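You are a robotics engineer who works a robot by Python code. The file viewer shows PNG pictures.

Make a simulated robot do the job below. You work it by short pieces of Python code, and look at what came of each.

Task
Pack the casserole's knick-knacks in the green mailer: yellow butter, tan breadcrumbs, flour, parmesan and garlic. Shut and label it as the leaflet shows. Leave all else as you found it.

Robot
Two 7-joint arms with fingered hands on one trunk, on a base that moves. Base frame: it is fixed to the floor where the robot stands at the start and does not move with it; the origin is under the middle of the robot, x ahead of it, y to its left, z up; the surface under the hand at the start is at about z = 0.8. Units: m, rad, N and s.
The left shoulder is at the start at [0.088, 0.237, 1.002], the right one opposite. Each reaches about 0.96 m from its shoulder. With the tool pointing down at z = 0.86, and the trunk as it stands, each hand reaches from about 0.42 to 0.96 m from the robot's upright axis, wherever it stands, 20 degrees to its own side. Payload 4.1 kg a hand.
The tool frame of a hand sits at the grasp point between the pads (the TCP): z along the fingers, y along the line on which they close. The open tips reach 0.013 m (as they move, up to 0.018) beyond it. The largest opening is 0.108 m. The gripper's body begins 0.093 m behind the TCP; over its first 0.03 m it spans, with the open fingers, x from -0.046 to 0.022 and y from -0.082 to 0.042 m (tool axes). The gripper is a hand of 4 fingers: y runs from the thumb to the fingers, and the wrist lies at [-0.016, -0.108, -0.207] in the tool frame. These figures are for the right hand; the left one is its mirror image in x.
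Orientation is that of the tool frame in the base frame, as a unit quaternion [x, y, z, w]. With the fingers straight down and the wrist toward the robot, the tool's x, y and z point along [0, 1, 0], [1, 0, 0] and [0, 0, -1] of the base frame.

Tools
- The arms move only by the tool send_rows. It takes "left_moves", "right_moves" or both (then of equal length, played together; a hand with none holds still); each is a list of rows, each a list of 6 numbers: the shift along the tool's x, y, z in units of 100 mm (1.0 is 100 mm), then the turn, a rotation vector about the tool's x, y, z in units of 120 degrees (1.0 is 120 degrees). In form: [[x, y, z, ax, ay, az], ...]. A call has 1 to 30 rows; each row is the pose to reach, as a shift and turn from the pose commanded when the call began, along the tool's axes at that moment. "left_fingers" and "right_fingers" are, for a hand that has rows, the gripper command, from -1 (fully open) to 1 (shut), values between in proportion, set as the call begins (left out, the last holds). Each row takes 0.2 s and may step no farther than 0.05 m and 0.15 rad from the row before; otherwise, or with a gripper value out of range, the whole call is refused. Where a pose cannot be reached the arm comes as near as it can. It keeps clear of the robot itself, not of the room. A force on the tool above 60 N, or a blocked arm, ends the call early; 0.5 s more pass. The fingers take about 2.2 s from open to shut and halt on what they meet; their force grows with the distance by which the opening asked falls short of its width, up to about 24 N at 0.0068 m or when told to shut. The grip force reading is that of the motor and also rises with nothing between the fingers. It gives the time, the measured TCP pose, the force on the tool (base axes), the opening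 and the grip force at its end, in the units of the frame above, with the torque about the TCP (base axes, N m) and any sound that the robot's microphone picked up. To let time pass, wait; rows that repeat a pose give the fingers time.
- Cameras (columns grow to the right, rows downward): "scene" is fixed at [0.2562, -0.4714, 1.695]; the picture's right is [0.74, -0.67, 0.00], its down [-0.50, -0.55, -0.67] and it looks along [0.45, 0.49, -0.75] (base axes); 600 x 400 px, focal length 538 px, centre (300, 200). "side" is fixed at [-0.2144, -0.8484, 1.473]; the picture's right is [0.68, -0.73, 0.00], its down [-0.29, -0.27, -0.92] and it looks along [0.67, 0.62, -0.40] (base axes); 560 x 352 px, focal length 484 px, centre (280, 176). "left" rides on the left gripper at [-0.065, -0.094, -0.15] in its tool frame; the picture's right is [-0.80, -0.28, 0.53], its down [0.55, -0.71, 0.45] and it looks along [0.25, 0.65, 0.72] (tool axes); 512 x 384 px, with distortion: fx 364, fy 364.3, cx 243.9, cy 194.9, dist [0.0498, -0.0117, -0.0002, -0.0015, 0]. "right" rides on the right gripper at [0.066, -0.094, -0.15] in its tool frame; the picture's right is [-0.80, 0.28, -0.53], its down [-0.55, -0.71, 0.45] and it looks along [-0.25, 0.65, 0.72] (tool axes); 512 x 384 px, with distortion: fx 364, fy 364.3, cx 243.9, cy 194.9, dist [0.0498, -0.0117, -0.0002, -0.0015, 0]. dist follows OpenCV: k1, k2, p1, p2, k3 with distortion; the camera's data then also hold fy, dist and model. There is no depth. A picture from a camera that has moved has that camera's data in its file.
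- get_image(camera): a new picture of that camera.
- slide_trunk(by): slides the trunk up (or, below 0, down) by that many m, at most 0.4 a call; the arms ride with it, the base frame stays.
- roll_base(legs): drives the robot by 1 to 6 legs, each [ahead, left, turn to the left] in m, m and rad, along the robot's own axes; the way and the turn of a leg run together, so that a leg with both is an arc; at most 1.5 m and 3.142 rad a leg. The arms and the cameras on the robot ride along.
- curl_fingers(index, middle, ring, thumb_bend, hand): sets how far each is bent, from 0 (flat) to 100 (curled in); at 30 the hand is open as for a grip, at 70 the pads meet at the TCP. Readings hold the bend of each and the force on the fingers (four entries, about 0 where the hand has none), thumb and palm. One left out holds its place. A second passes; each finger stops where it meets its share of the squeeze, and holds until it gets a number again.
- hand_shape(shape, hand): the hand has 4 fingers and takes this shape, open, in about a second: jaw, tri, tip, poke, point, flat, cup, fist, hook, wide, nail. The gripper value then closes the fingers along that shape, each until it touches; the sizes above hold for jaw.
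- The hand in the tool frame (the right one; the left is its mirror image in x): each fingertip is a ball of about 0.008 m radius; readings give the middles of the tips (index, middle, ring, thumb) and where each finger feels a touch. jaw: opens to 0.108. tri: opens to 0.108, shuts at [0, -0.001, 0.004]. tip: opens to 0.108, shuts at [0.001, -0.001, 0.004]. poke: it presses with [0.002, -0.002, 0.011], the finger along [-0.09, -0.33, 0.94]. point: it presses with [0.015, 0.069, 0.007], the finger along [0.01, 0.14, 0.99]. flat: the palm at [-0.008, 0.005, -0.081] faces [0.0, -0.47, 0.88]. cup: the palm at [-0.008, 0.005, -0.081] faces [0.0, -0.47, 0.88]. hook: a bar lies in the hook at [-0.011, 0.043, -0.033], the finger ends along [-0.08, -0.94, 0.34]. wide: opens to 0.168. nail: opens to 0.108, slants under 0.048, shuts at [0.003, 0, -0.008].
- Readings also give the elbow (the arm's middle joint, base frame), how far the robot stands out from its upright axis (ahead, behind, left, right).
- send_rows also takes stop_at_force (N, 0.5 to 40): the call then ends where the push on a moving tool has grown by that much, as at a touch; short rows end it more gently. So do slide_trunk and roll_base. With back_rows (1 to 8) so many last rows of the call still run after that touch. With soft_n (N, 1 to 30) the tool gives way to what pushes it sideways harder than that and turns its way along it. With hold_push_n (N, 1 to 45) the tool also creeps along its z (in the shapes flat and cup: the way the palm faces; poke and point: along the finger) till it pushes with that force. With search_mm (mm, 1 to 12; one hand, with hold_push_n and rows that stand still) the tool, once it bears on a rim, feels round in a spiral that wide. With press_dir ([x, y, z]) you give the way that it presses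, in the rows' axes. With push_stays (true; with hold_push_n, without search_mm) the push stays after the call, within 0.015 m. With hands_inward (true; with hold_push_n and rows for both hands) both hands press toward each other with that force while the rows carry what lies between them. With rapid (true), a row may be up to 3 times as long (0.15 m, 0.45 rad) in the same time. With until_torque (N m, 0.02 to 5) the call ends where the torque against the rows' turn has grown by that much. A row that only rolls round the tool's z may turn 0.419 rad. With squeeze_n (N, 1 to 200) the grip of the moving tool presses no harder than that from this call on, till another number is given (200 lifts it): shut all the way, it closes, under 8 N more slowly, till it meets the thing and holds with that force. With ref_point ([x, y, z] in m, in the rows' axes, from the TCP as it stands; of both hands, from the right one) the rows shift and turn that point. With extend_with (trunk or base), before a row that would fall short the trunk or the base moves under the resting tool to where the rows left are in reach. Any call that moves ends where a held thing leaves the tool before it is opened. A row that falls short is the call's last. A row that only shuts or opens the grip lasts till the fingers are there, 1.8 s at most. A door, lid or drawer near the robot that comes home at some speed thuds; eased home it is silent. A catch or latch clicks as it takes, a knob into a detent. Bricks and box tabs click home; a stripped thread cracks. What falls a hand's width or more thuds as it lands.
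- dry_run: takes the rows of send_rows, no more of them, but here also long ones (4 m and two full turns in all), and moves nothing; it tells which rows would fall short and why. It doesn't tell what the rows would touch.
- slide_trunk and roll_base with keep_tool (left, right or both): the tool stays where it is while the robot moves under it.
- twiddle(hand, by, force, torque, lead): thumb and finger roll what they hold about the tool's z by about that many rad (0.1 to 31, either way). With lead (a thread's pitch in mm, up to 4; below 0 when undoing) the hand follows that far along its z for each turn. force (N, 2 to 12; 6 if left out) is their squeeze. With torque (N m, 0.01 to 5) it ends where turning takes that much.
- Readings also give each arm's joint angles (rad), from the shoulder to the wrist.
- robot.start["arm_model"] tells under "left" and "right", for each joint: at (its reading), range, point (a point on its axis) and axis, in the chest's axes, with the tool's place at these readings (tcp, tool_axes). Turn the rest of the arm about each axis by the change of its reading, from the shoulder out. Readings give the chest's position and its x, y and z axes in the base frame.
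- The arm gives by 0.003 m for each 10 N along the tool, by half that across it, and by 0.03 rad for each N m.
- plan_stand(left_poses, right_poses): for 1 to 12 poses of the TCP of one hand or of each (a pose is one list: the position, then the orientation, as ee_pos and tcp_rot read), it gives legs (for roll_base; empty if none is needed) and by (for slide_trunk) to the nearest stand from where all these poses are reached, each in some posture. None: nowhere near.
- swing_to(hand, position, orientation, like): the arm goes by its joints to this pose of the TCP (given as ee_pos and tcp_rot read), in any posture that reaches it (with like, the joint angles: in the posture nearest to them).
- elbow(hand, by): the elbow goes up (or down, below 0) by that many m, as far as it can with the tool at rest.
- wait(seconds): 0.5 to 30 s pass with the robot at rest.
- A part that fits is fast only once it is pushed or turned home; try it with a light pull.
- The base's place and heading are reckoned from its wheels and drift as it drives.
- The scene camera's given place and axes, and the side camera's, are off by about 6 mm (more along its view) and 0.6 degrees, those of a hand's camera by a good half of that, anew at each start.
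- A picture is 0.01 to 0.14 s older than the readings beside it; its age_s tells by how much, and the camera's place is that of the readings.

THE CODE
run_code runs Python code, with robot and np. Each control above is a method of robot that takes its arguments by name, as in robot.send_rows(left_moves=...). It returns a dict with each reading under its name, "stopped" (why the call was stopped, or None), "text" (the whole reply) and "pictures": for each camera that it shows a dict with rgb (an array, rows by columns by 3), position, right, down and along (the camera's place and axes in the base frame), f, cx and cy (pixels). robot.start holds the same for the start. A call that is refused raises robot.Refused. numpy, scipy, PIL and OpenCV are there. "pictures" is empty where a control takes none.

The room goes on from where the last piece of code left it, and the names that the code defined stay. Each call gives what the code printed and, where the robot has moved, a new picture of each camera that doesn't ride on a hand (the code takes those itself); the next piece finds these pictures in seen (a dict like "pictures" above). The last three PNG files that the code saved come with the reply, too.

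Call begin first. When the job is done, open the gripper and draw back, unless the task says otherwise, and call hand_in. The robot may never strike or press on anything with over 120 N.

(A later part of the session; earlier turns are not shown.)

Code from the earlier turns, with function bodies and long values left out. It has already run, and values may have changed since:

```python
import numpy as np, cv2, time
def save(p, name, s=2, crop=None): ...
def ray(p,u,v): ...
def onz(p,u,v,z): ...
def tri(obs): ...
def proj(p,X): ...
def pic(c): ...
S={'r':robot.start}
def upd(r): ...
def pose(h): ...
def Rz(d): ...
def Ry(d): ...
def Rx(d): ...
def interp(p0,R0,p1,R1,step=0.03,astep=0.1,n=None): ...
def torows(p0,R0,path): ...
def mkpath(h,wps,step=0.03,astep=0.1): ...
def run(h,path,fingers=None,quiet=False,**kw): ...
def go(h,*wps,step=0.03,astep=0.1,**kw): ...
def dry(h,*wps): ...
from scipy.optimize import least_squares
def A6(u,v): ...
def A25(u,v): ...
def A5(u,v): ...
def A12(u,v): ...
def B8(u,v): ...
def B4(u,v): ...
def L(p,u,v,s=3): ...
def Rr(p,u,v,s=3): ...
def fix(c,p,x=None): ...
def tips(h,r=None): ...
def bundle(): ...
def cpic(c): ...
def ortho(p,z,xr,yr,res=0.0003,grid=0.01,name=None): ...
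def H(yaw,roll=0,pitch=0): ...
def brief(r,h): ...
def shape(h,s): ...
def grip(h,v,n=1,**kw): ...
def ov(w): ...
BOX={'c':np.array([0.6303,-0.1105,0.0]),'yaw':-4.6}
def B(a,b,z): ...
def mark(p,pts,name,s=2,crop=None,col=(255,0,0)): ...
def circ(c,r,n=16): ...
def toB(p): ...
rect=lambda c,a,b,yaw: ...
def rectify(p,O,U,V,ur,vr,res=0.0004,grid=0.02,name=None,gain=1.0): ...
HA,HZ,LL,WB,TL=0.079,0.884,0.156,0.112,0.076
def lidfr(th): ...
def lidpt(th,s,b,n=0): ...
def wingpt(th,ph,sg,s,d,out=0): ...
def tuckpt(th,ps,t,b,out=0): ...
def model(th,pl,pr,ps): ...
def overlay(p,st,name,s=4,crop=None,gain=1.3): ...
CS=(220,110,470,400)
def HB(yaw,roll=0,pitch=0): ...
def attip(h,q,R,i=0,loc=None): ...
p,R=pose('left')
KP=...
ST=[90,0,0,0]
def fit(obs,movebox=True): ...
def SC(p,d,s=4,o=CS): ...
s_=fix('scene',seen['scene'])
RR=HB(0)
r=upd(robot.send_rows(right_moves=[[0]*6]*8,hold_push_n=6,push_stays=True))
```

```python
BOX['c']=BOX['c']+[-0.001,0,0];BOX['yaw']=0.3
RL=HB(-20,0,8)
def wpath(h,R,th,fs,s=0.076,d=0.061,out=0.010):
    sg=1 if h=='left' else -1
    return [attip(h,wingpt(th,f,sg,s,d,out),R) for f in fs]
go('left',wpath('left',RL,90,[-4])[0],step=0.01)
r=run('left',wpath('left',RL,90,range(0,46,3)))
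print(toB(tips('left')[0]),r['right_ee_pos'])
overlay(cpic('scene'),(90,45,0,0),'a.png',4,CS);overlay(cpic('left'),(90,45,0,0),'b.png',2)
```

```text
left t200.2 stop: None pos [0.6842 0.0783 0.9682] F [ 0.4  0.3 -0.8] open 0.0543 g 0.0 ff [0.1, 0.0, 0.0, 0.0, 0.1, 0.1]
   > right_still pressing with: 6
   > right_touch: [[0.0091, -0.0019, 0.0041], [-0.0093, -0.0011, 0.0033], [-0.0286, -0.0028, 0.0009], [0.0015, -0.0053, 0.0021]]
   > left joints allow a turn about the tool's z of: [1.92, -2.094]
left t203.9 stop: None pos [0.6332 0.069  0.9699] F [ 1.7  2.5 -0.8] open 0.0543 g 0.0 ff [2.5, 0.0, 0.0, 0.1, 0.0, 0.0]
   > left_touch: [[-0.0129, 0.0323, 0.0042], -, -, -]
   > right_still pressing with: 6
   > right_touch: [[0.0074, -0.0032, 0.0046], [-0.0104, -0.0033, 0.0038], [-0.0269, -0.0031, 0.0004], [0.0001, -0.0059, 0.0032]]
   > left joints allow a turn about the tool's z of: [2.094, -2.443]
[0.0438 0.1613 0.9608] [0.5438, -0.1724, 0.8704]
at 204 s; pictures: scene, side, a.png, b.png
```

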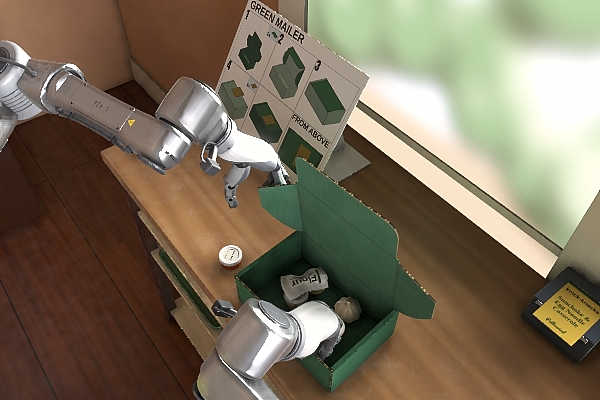

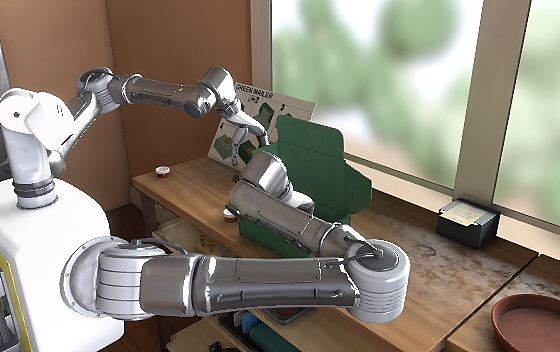

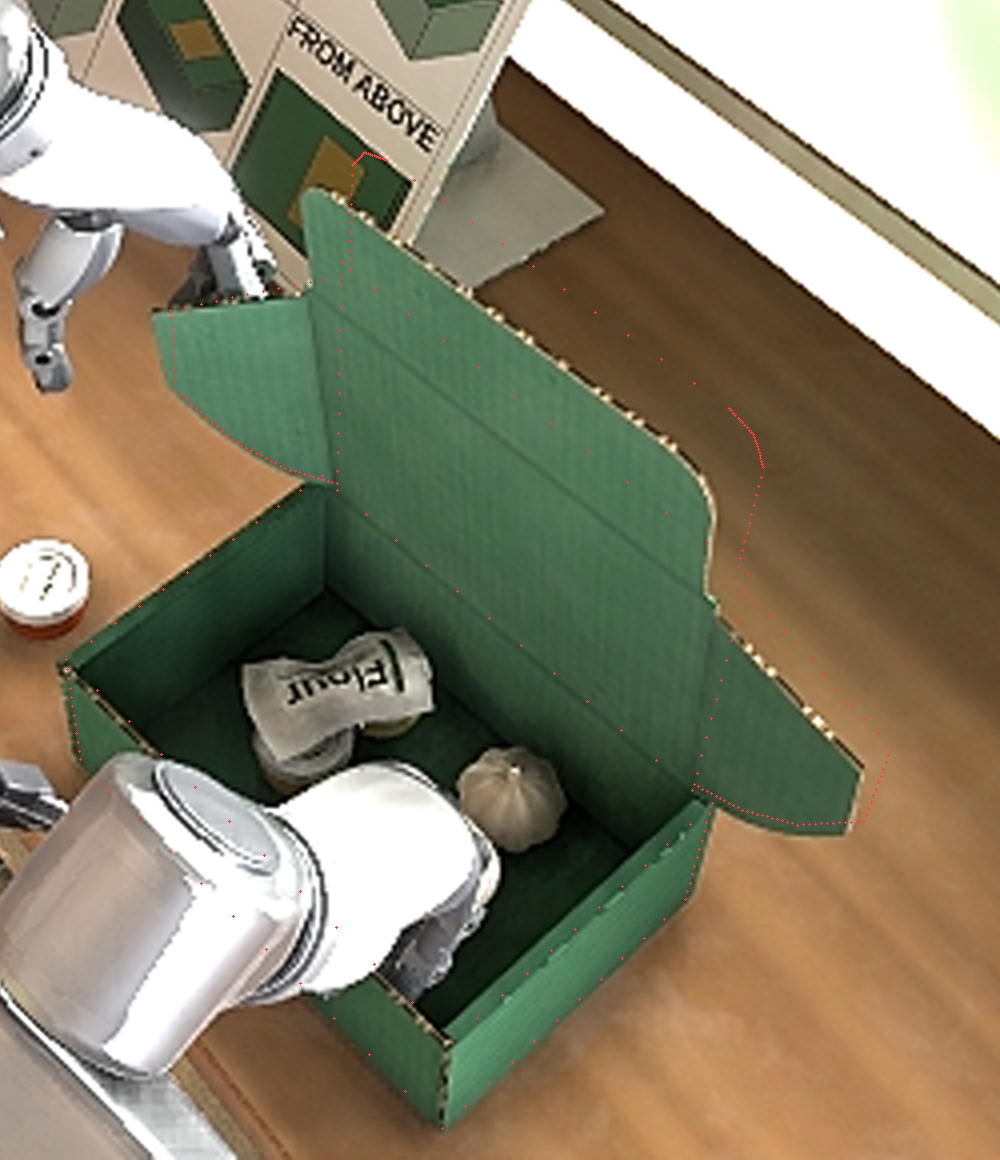

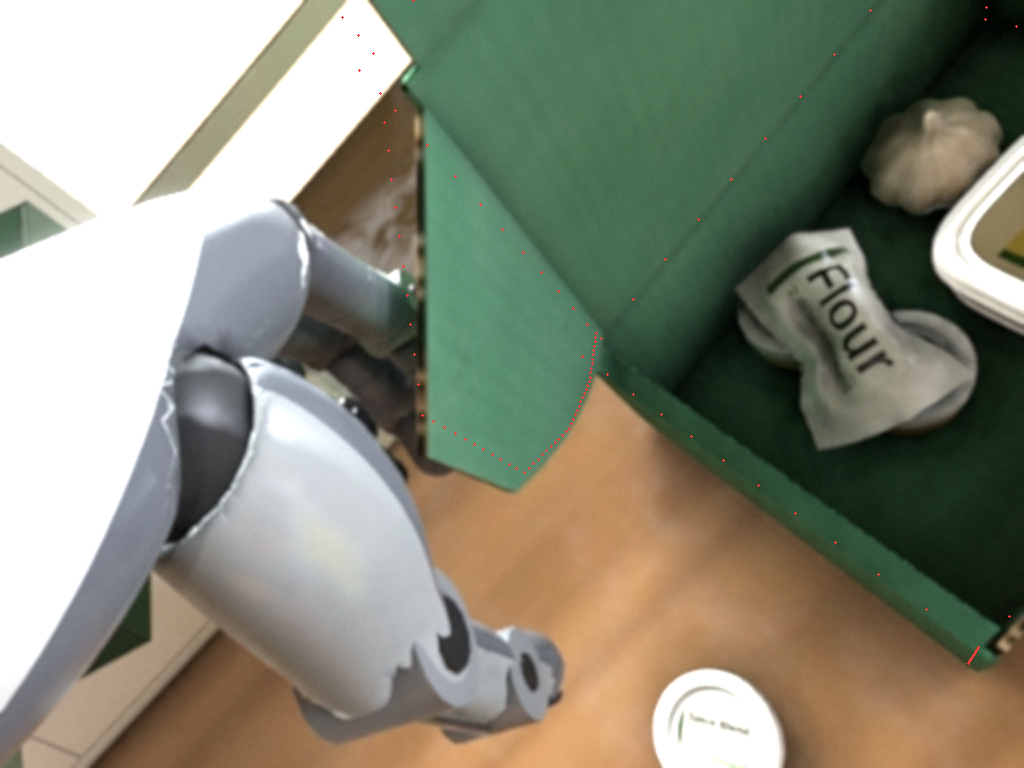

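```python
r=run('left',wpath('left',RL,88,range(48,101,3)))
print(toB(tips('left')[0]),r['right_ee_pos'])
overlay(cpic('scene'),(88,100,0,0),'a.png',4,CS);overlay(cpic('left'),(88,100,0,0),'b.png',2)
```

```text
left t208.0 stop: None pos [0.6007 0.0209 0.9667] F [-0.2  1.8 -0.1] open 0.0541 g 0.1 ff [1.3, 0.0, 0.1, 0.1, 0.1, 0.0]
   > left_touch: [[-0.0198, 0.0493, -0.0397], -, -, -]
   > right_still pressing with: 6
   > right_touch: [[0.0092, -0.0007, 0.0036], [-0.0085, -0.003, 0.0036], [-0.0258, -0.0038, -0.0004], [-0.0001, -0.0043, 0.0032]]
   > left joints allow a turn about the tool's z of: [2.443, -2.443]
[0.0109 0.1128 0.9569] [0.5442, -0.174, 0.8692]
at 208 s; pictures: scene, side, a.png, b.png
```

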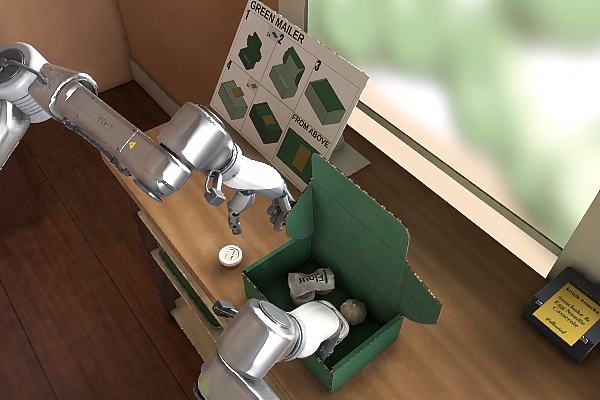

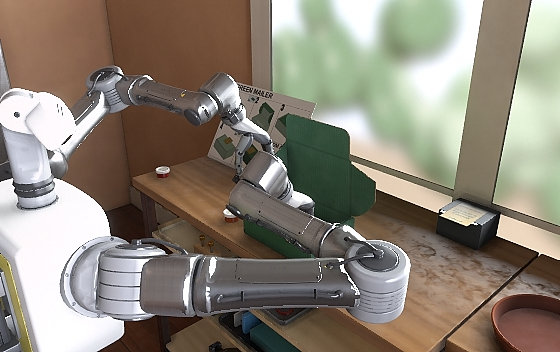

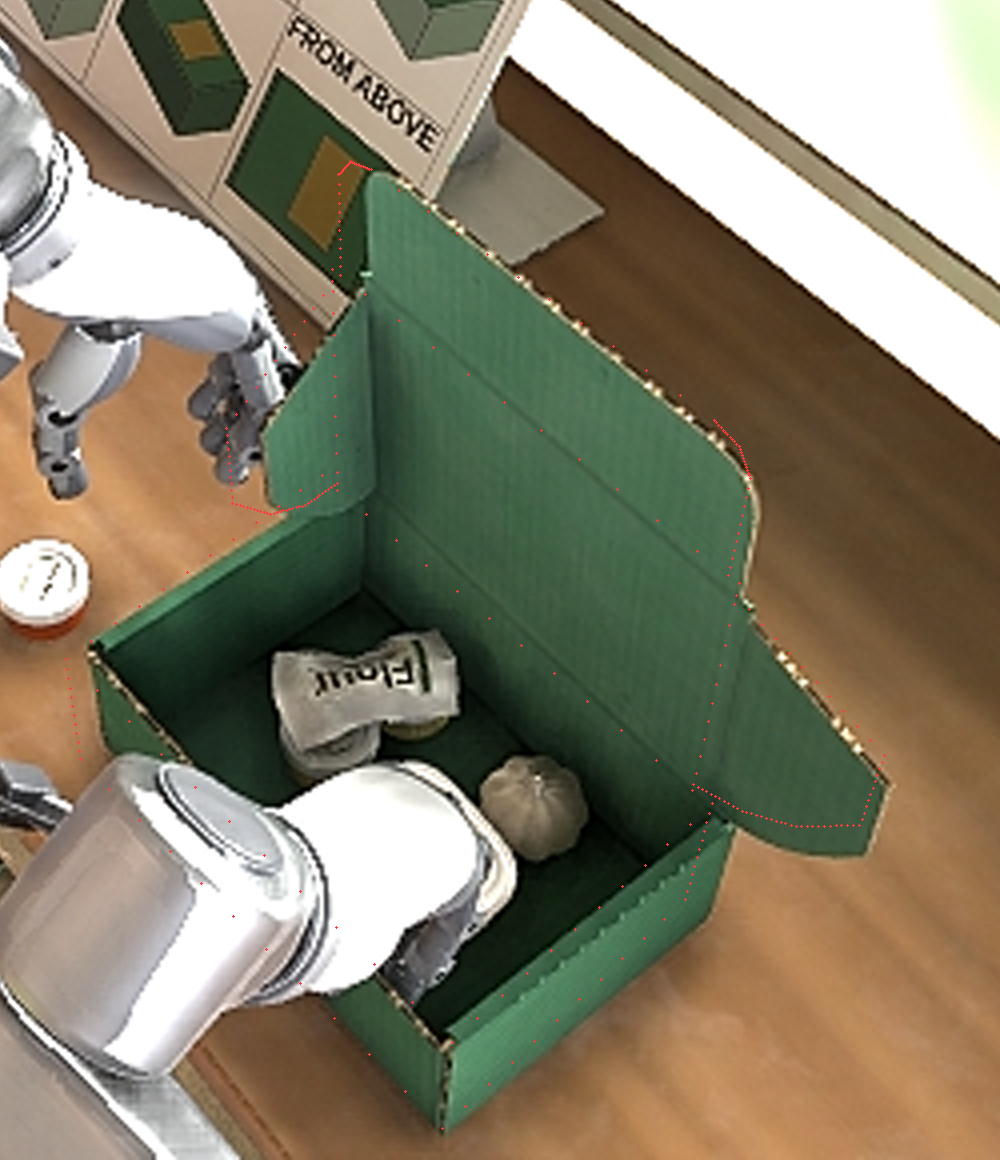

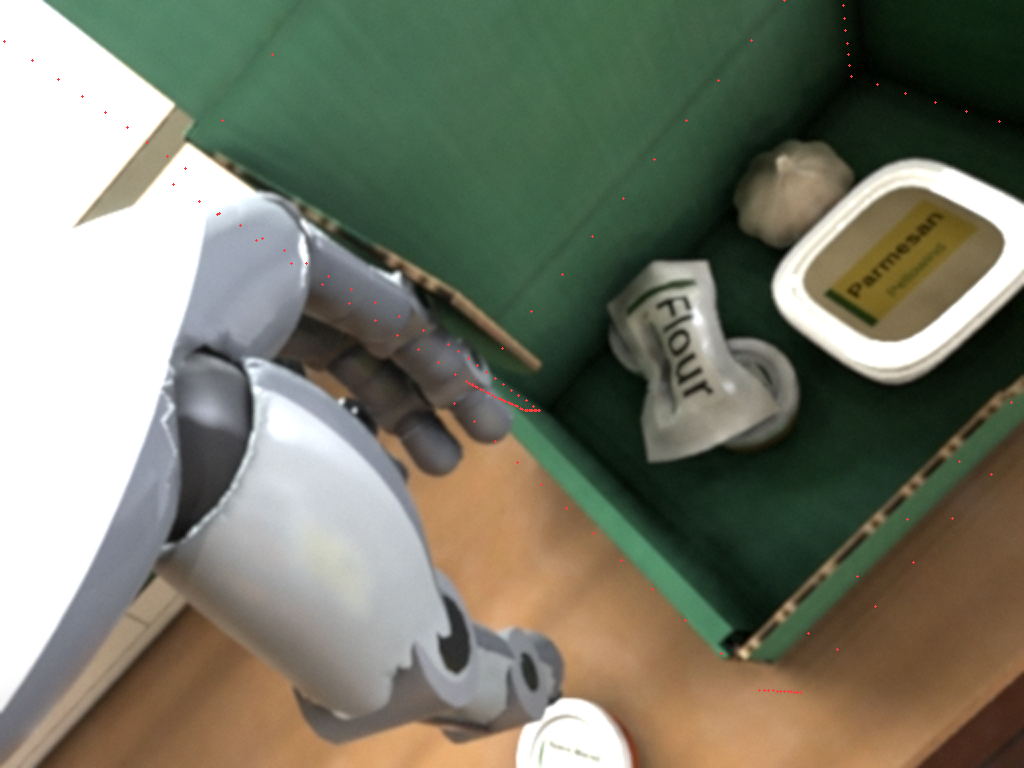

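```python
s_=fix('scene',seen['scene']);l_=cpic('left')
ST[:]=[88,105,0,0]
fit(SC(s_,dict(FLt=(90,648),FRt=(448,1042),FRb=(442,1130),BRt=(735,826),lidR=(750,604),wR=(888,783),lidL=(365,274),wL=(262,436)))+SC(l_,dict(wL=(455,296),wL2=(540,368),lidL=(188,128),FLt=(735,660)),2,(0,0)))
r=run('left',wpath('left',RL,88,range(96,49,-4)))
overlay(cpic('scene'),ST,'a.png',4,CS);overlay(cpic('left'),ST,'b.png',2)
```

```text
box [ 0.6232 -0.1192 -3.1998] angles [ 87.6188 102.0559   0.3145   0.    ] res [-0.2  0.2  0.4  2.4 -0.7  2.  -2.   0.3  1.3  1.   1.4  1.7  0.6 -0.2 -0.8 -1.3 -0.9 -0.9  0.4  0.1 -0.2  3.7 -0.4 -2.3]
left t210.9 stop: None pos [0.6382 0.0542 0.9675] F [ 0.1  0.8 -0.5] open 0.055 g 0.0 ff [0.0, 0.0, 0.0, 0.1, 0.0, 0.0]
   > right_still pressing with: 6
   > right_touch: [[0.0079, -0.0009, 0.0049], [-0.0091, -0.0024, 0.0035], [-0.0274, -0.0053, 0.0002], [0.0004, -0.0048, 0.0028]]
   > left joints allow a turn about the tool's z of: [2.094, -2.269]
at 211 s; pictures: scene, side, a.png, b.png
```

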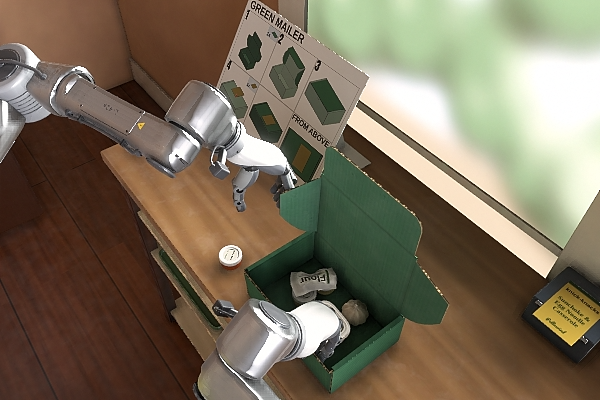

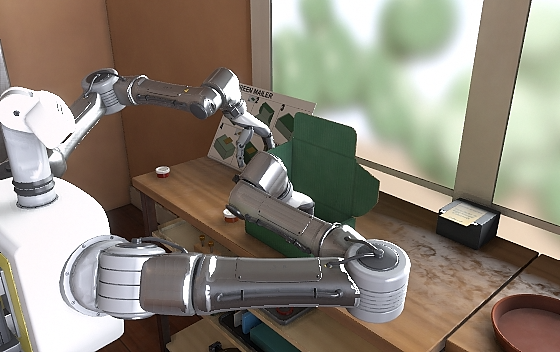

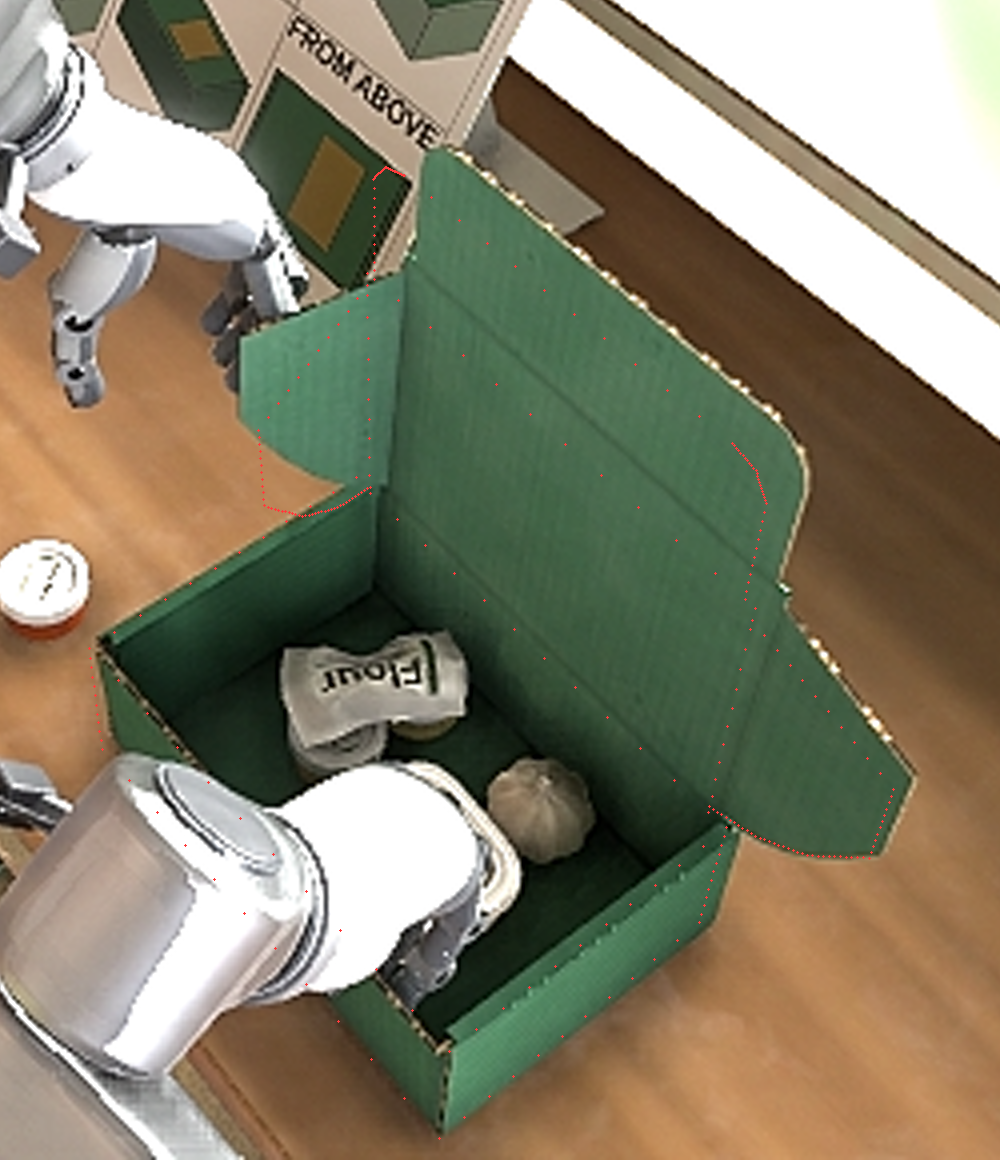

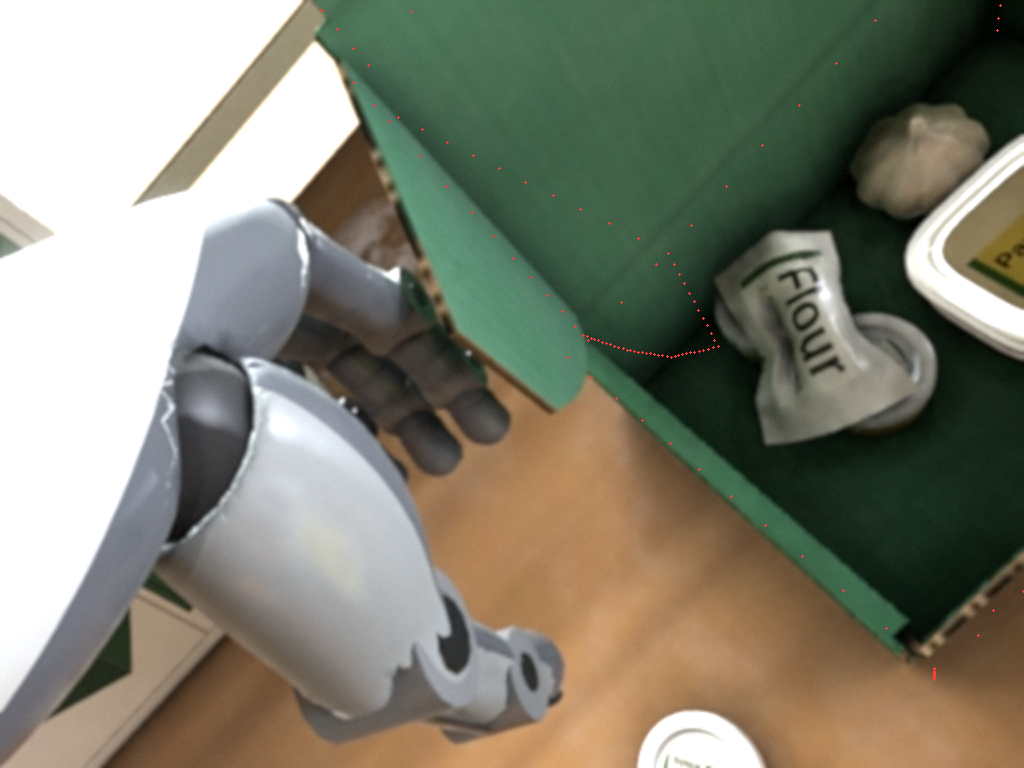

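```python
s_=fix('scene',seen['scene']);l_=cpic('left')
ST[:]=[92,62,0,0]
fit(SC(s_,dict(FLt=(97,642),FRt=(448,1044),FRb=(442,1132),BRt=(738,828),lidR=(786,588),wR=(916,775),lidL=(408,262),wL=(240,337),wL2=(240,420)))+SC(l_,dict(wL=(455,335),wL2=(553,412),lidL=(315,32),FLt=(910,660)),2,(0,0)))
KN={'left':(-0.009,0.045,-0.038),'right':(0.009,0.045,-0.038)}
def kpath(h,R,th,fs,s=0.112,d=0.055,out=0.012):
    sg=1 if h=='left' else -1
    return [attip(h,wingpt(th,f,sg,s,d,out),R,loc=KN[h]) for f in fs]
RL=HB(-15,0,0)
go('left',kpath('left',RL,90,[58])[0],step=0.008)
r=run('left',kpath('left',RL,90,range(62,131,4)))
overlay(cpic('scene'),(90,130,0,0),'a.png',4,CS);overlay(cpic('left'),(90,130,0,0),'b.png',2)
```

```text
box [ 0.6261 -0.12   -4.7684] angles [93.9898 67.5145  0.8844  0.    ] res [ 0.4 -0.7 -0.5  1.4 -1.5  1.  -1.8  1.1  1.6  0.5  0.8  1.1  1.4 -2.2  0.4 -1.1 -0.7 -1.  -1.4 -1.8  1.8  1.6  1.9  4.9 -0.3 -3. ]
left t211.8 stop: None pos [0.6389 0.0513 0.9586] F [-0.4  0.8  0.2] open 0.0549 g 0.1 ff [0.0, 0.1, 0.1, 0.0, 0.0, 0.0]
   > right_still pressing with: 6
   > right_touch: [[0.0094, -0.0006, 0.0053], [-0.0089, -0.0029, 0.0041], [-0.0271, -0.0044, 0.0001], [0.0004, -0.0048, 0.0032]]
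   > left joints allow a turn about the tool's z of: [2.618, -2.618]
left t215.9 stop: None pos [ 0.6233 -0.0131  0.9577] F [-0.3  1.9  1.7] open 0.055 g 0.1 ff [2.0, 0.0, 0.0, 0.0, 0.1, 0.0]
   > left_touch: [[-0.0173, 0.0539, -0.039], -, -, -]
   > right_still pressing with: 6
   > right_touch: [[0.0082, -0.0018, 0.0053], [-0.0091, -0.0029, 0.0031], [-0.0266, -0.0051, 0.0003], [0.0002, -0.0049, 0.0019]]
   > left joints allow a turn about the tool's z of: [2.618, -2.443]
at 216 s; pictures: scene, side, a.png, b.png
```

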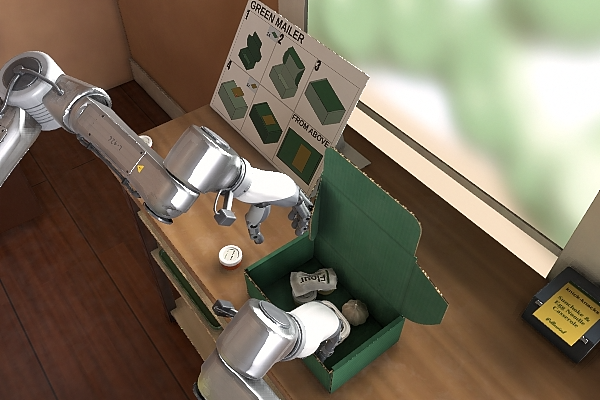

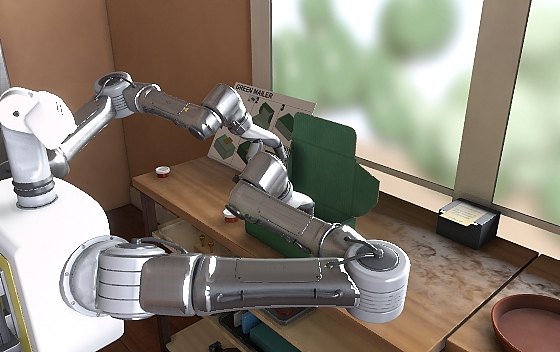

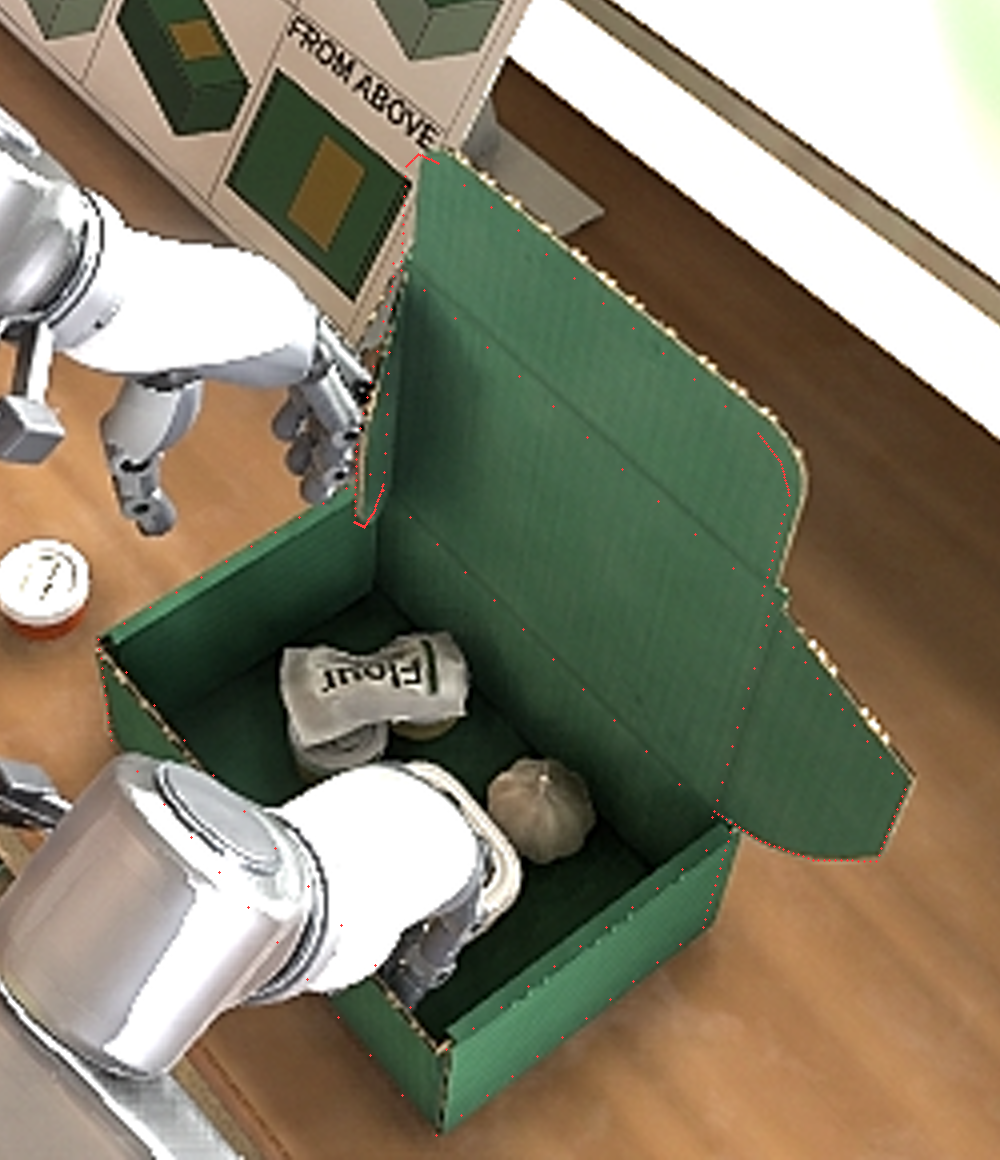

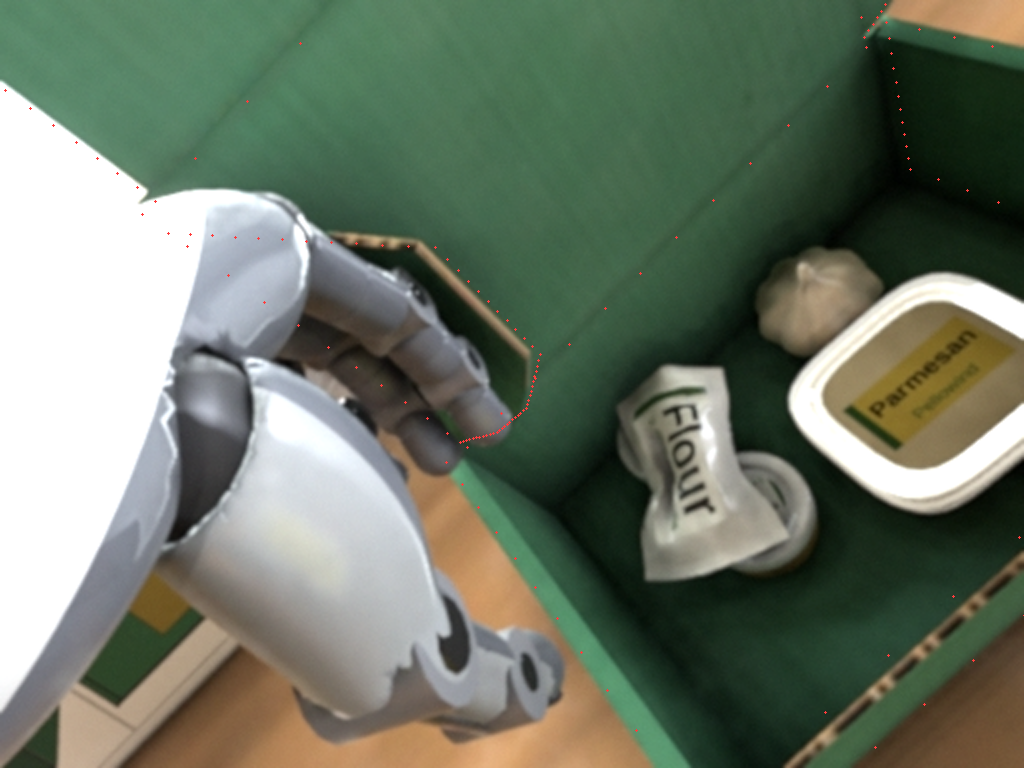

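```python
r=run('left',kpath('left',RL,91,range(126,69,-4)))
overlay(cpic('scene'),(93,90,0,0),'a.png',4,CS);l_=cpic('left');overlay(l_,(93,90,0,0),'b.png',2)
```

```text
left t219.4 stop: None pos [0.6308 0.0427 0.96  ] F [ 0.4  0.2 -0.2] open 0.0544 g 0.2 ff [0.1, 0.0, 0.0, 0.1, 0.0, 0.0]
   > right_still pressing with: 6
   > right_touch: [[0.0095, -0.0014, 0.0044], [-0.0092, -0.0032, 0.0032], [-0.027, -0.0045, 0.0012], [0.0001, -0.005, 0.0016]]
   > left joints allow a turn about the tool's z of: [2.618, -2.618]
at 219 s; pictures: scene, side, a.png, b.png
```

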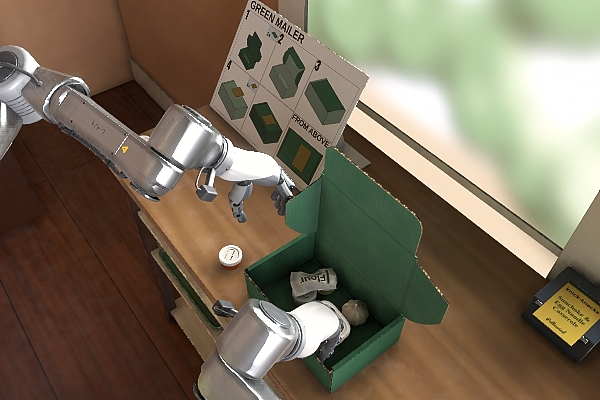

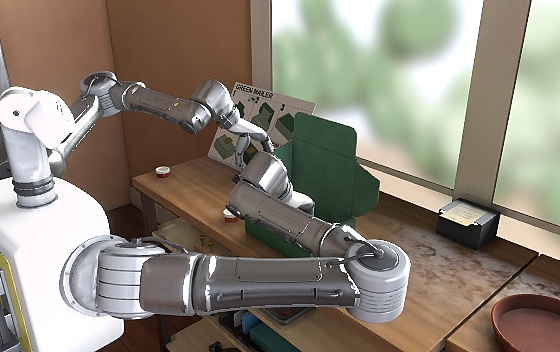

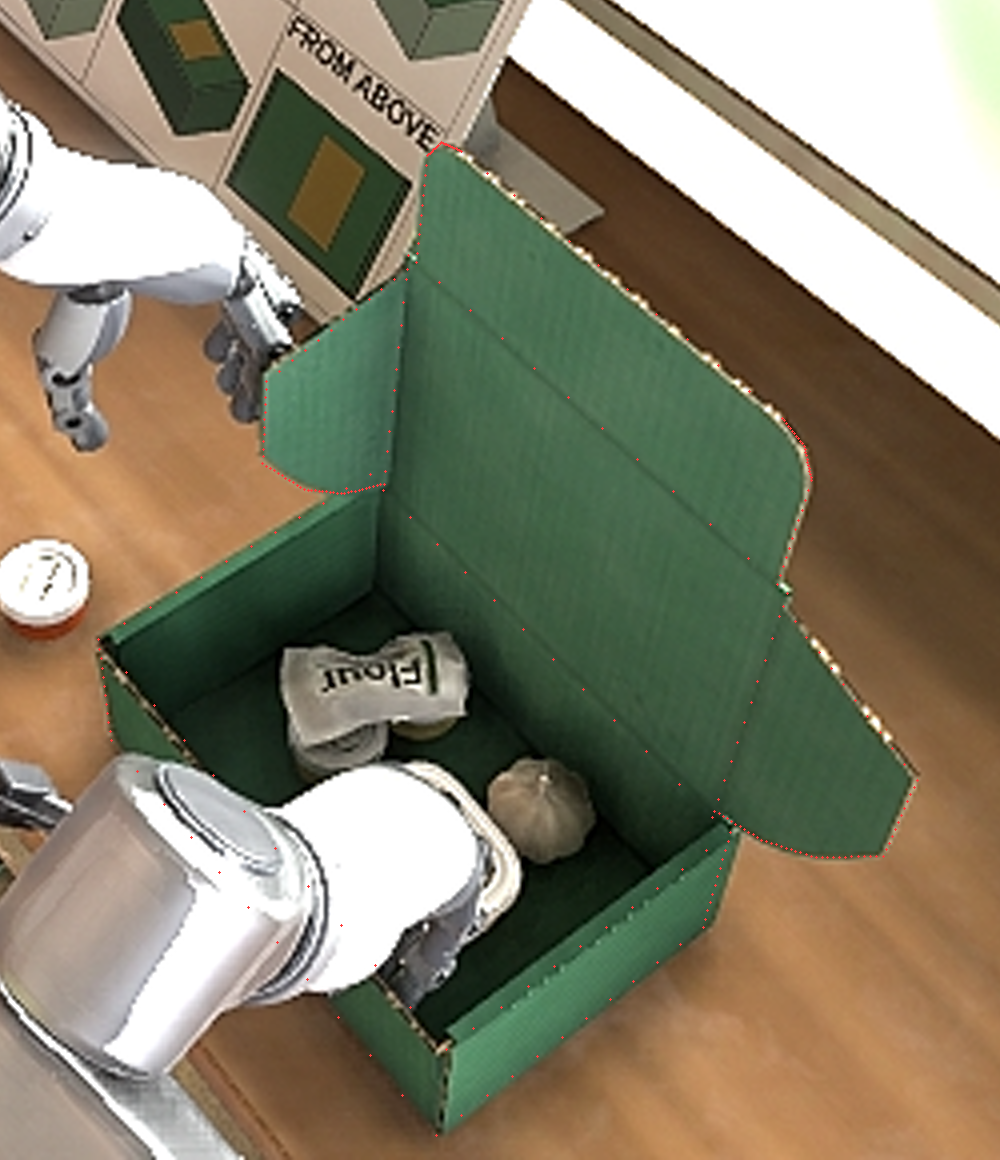

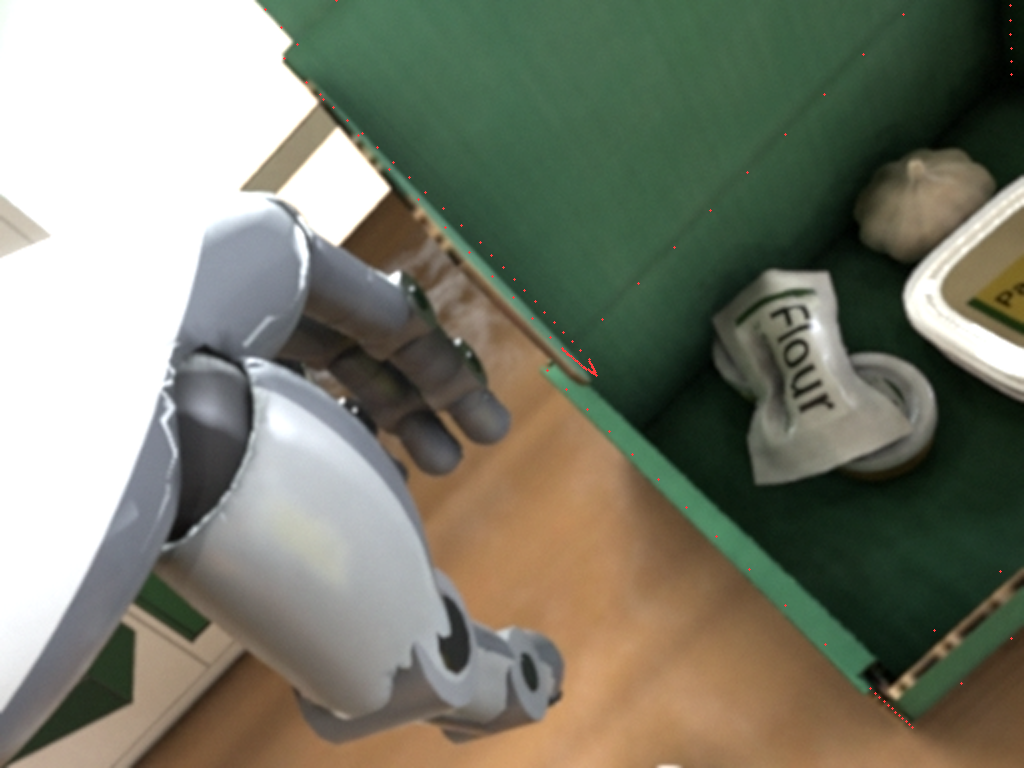

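```python
r=run('left',kpath('left',RL,90,list(range(78,135,4))+[135]))
r=run('left',kpath('left',RL,91,range(130,69,-4)))
l_=cpic('left');overlay(l_,(93,93,0,0),'b.png',2)
p,R=pose('left')
go('left',p+[-0.02,0.03,0.03],(B(-0.078,0.16,1.02),HB(-10)))
overlay(cpic('scene'),(93,93,0,0),'a.png',4,CS)
```

```text
left t223.1 stop: None pos [ 0.6251 -0.0161  0.9587] F [-1.1  1.6 -0.8] open 0.0549 g 0.1 ff [1.6, 0.0, 0.0, 0.1, 0.1, 0.1]
   > left_touch: [[-0.0168, 0.0539, -0.0391], -, -, -]
   > right_still pressing with: 6
   > right_touch: [[0.0087, -0.0013, 0.0046], [-0.0089, -0.0035, 0.0028], [-0.027, -0.005, 0.0017], [0.0004, -0.0048, 0.0029]]
   > left joints allow a turn about the tool's z of: [2.618, -2.443]
left t226.8 stop: None pos [0.6323 0.0415 0.9578] F [ 0.1  0.2 -0.1] open 0.055 g 0.0 ff [0.1, 0.1, 0.0, 0.0, 0.0, 0.0]
   > right_still pressing with: 6
   > right_touch: [[0.0086, -0.0005, 0.0046], [-0.0093, -0.0036, 0.0039], [-0.0271, -0.0053, 0.0013], [-0.0002, -0.0047, 0.002]]
   > left joints allow a turn about the tool's z of: [2.618, -2.618]
left t228.3 stop: None pos [0.5613 0.0451 1.0211] F [-0.3  0.3  0.1] open 0.055 g 0.1 ff [0.0, 0.1, 0.0, 0.0, 0.0, 0.0]
   > right_still pressing with: 6
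   > right_touch: [[0.0089, -0.0018, 0.0052], [-0.0099, -0.0025, 0.0038], [-0.0268, -0.0044, 0.001], [0.0001, -0.0042, 0.0022]]
   > left joints allow a turn about the tool's z of: [3.84, -2.443]
at 228 s; pictures: scene, side, b.png, a.png
```

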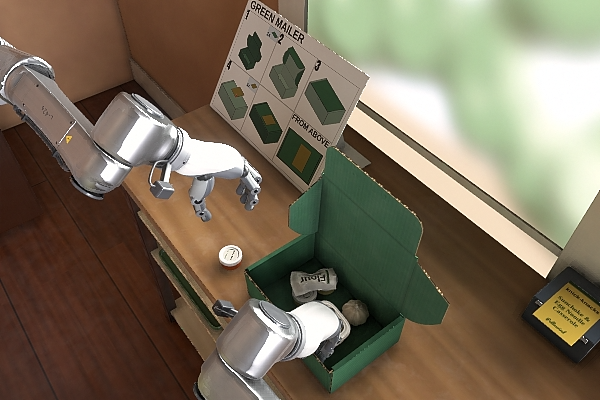

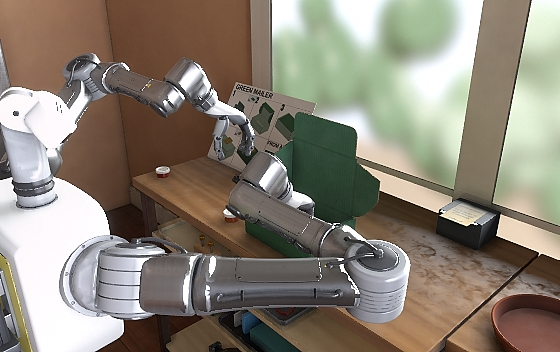

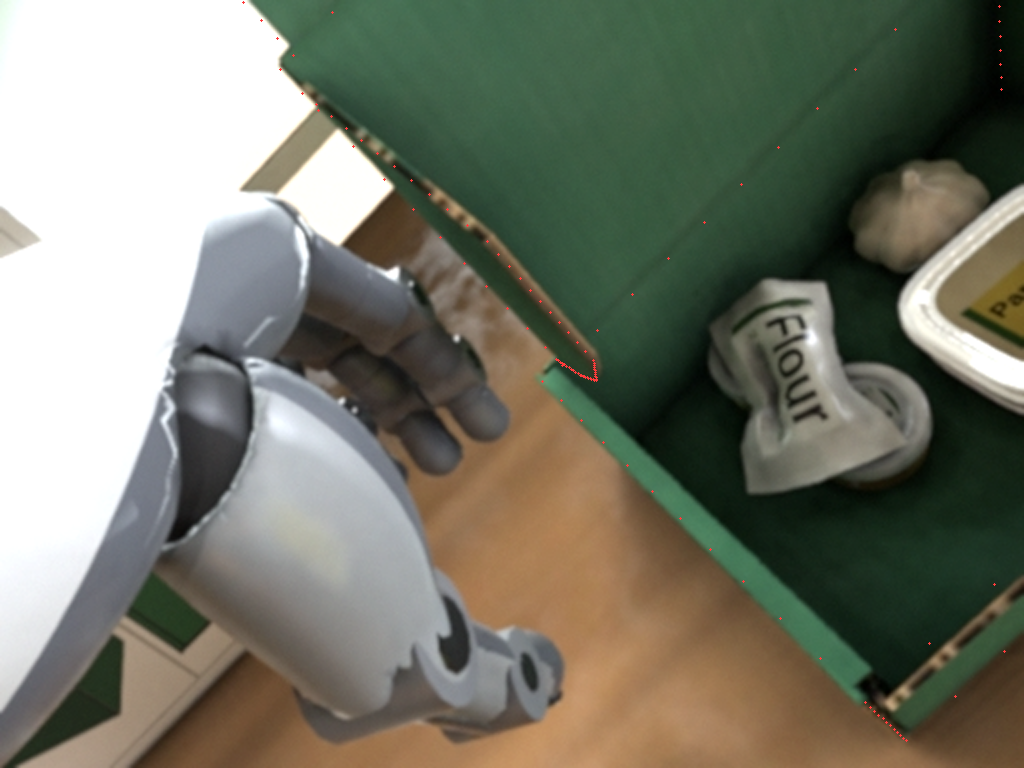

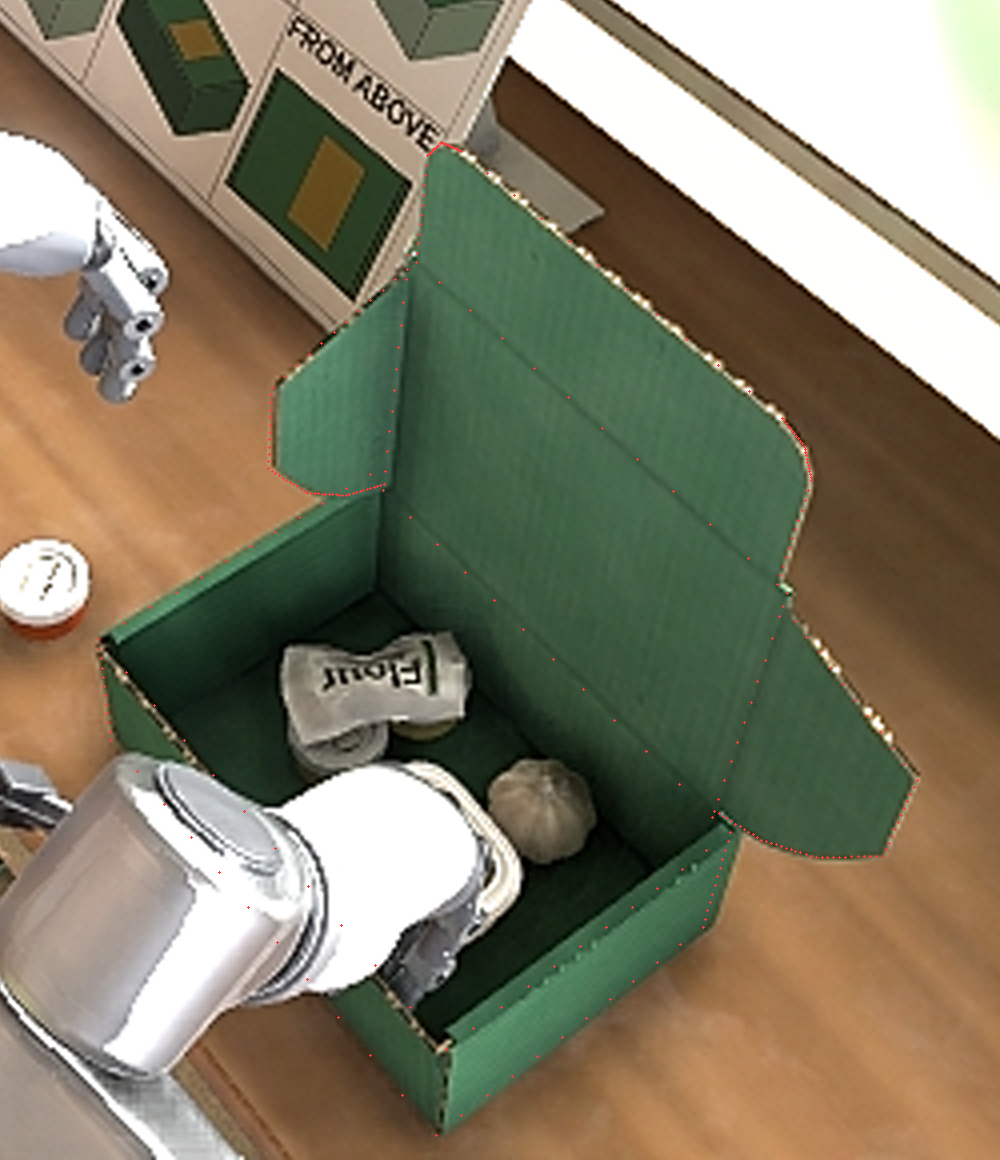

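```python
ST[:]=[93,93,0,0]
grip('right',ov(0.04),n=2)
p,R=pose('right')
go('right',p+[0,0,0.07],step=0.012)
go('right',(B(-0.03,-0.22,1.06),HB(20,0,8)),fingers=ov(0.055))
go('left',(B(-0.0745,0.05,0.96),HB(0)),(B(-0.0745,0.05,0.915),HB(0)),fingers=ov(0.04),step=0.02)
overlay(cpic('left'),ST,'a.png',2);overlay(cpic('scene'),ST,'b.png',4,CS)
```

```text
right t230.0 stop: None pos [ 0.544  -0.1735  0.8647] F [ 0.1  0.1 -0.3] open 0.0402 g 0.0 ff [0.1, 0.1, 0.1, 0.0, 0.0, 0.1]
   > left_mean force: [0.01, 0.13, 0.01]
   > right_mean force: [0.08, 0.06, 2.01]
   > right joints allow a turn about the tool's z of: [1.396, -4.363]
right t231.6 stop: None pos [ 0.5427 -0.1718  0.9339] F [-0.7 -0.5  0.6] open 0.0402 g 0.1 ff [0.0, 0.0, 0.1, 0.1, 0.0, 0.0]
   > right joints allow a turn about the tool's z of: [1.571, -4.363]
right t233.8 stop: None pos [ 0.579  -0.336   1.0619] F [ 0.   0.2 -0.1] open 0.0539 g 0.0 ff [0.1, 0.0, 0.0, 0.0, 0.0, 0.0]
   > right joints allow a turn about the tool's z of: [2.618, -1.745]
left t236.3 stop: None pos [ 0.5534 -0.0615  0.9143] F [0.6 0.2 0.2] open 0.039 g 0.0 ff [0.0, 0.1, 0.0, 0.0, 0.0, 0.1]
   > left joints allow a turn about the tool's z of: [4.363, -1.92]
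at 236 s; pictures: scene, side, a.png, b.png
```

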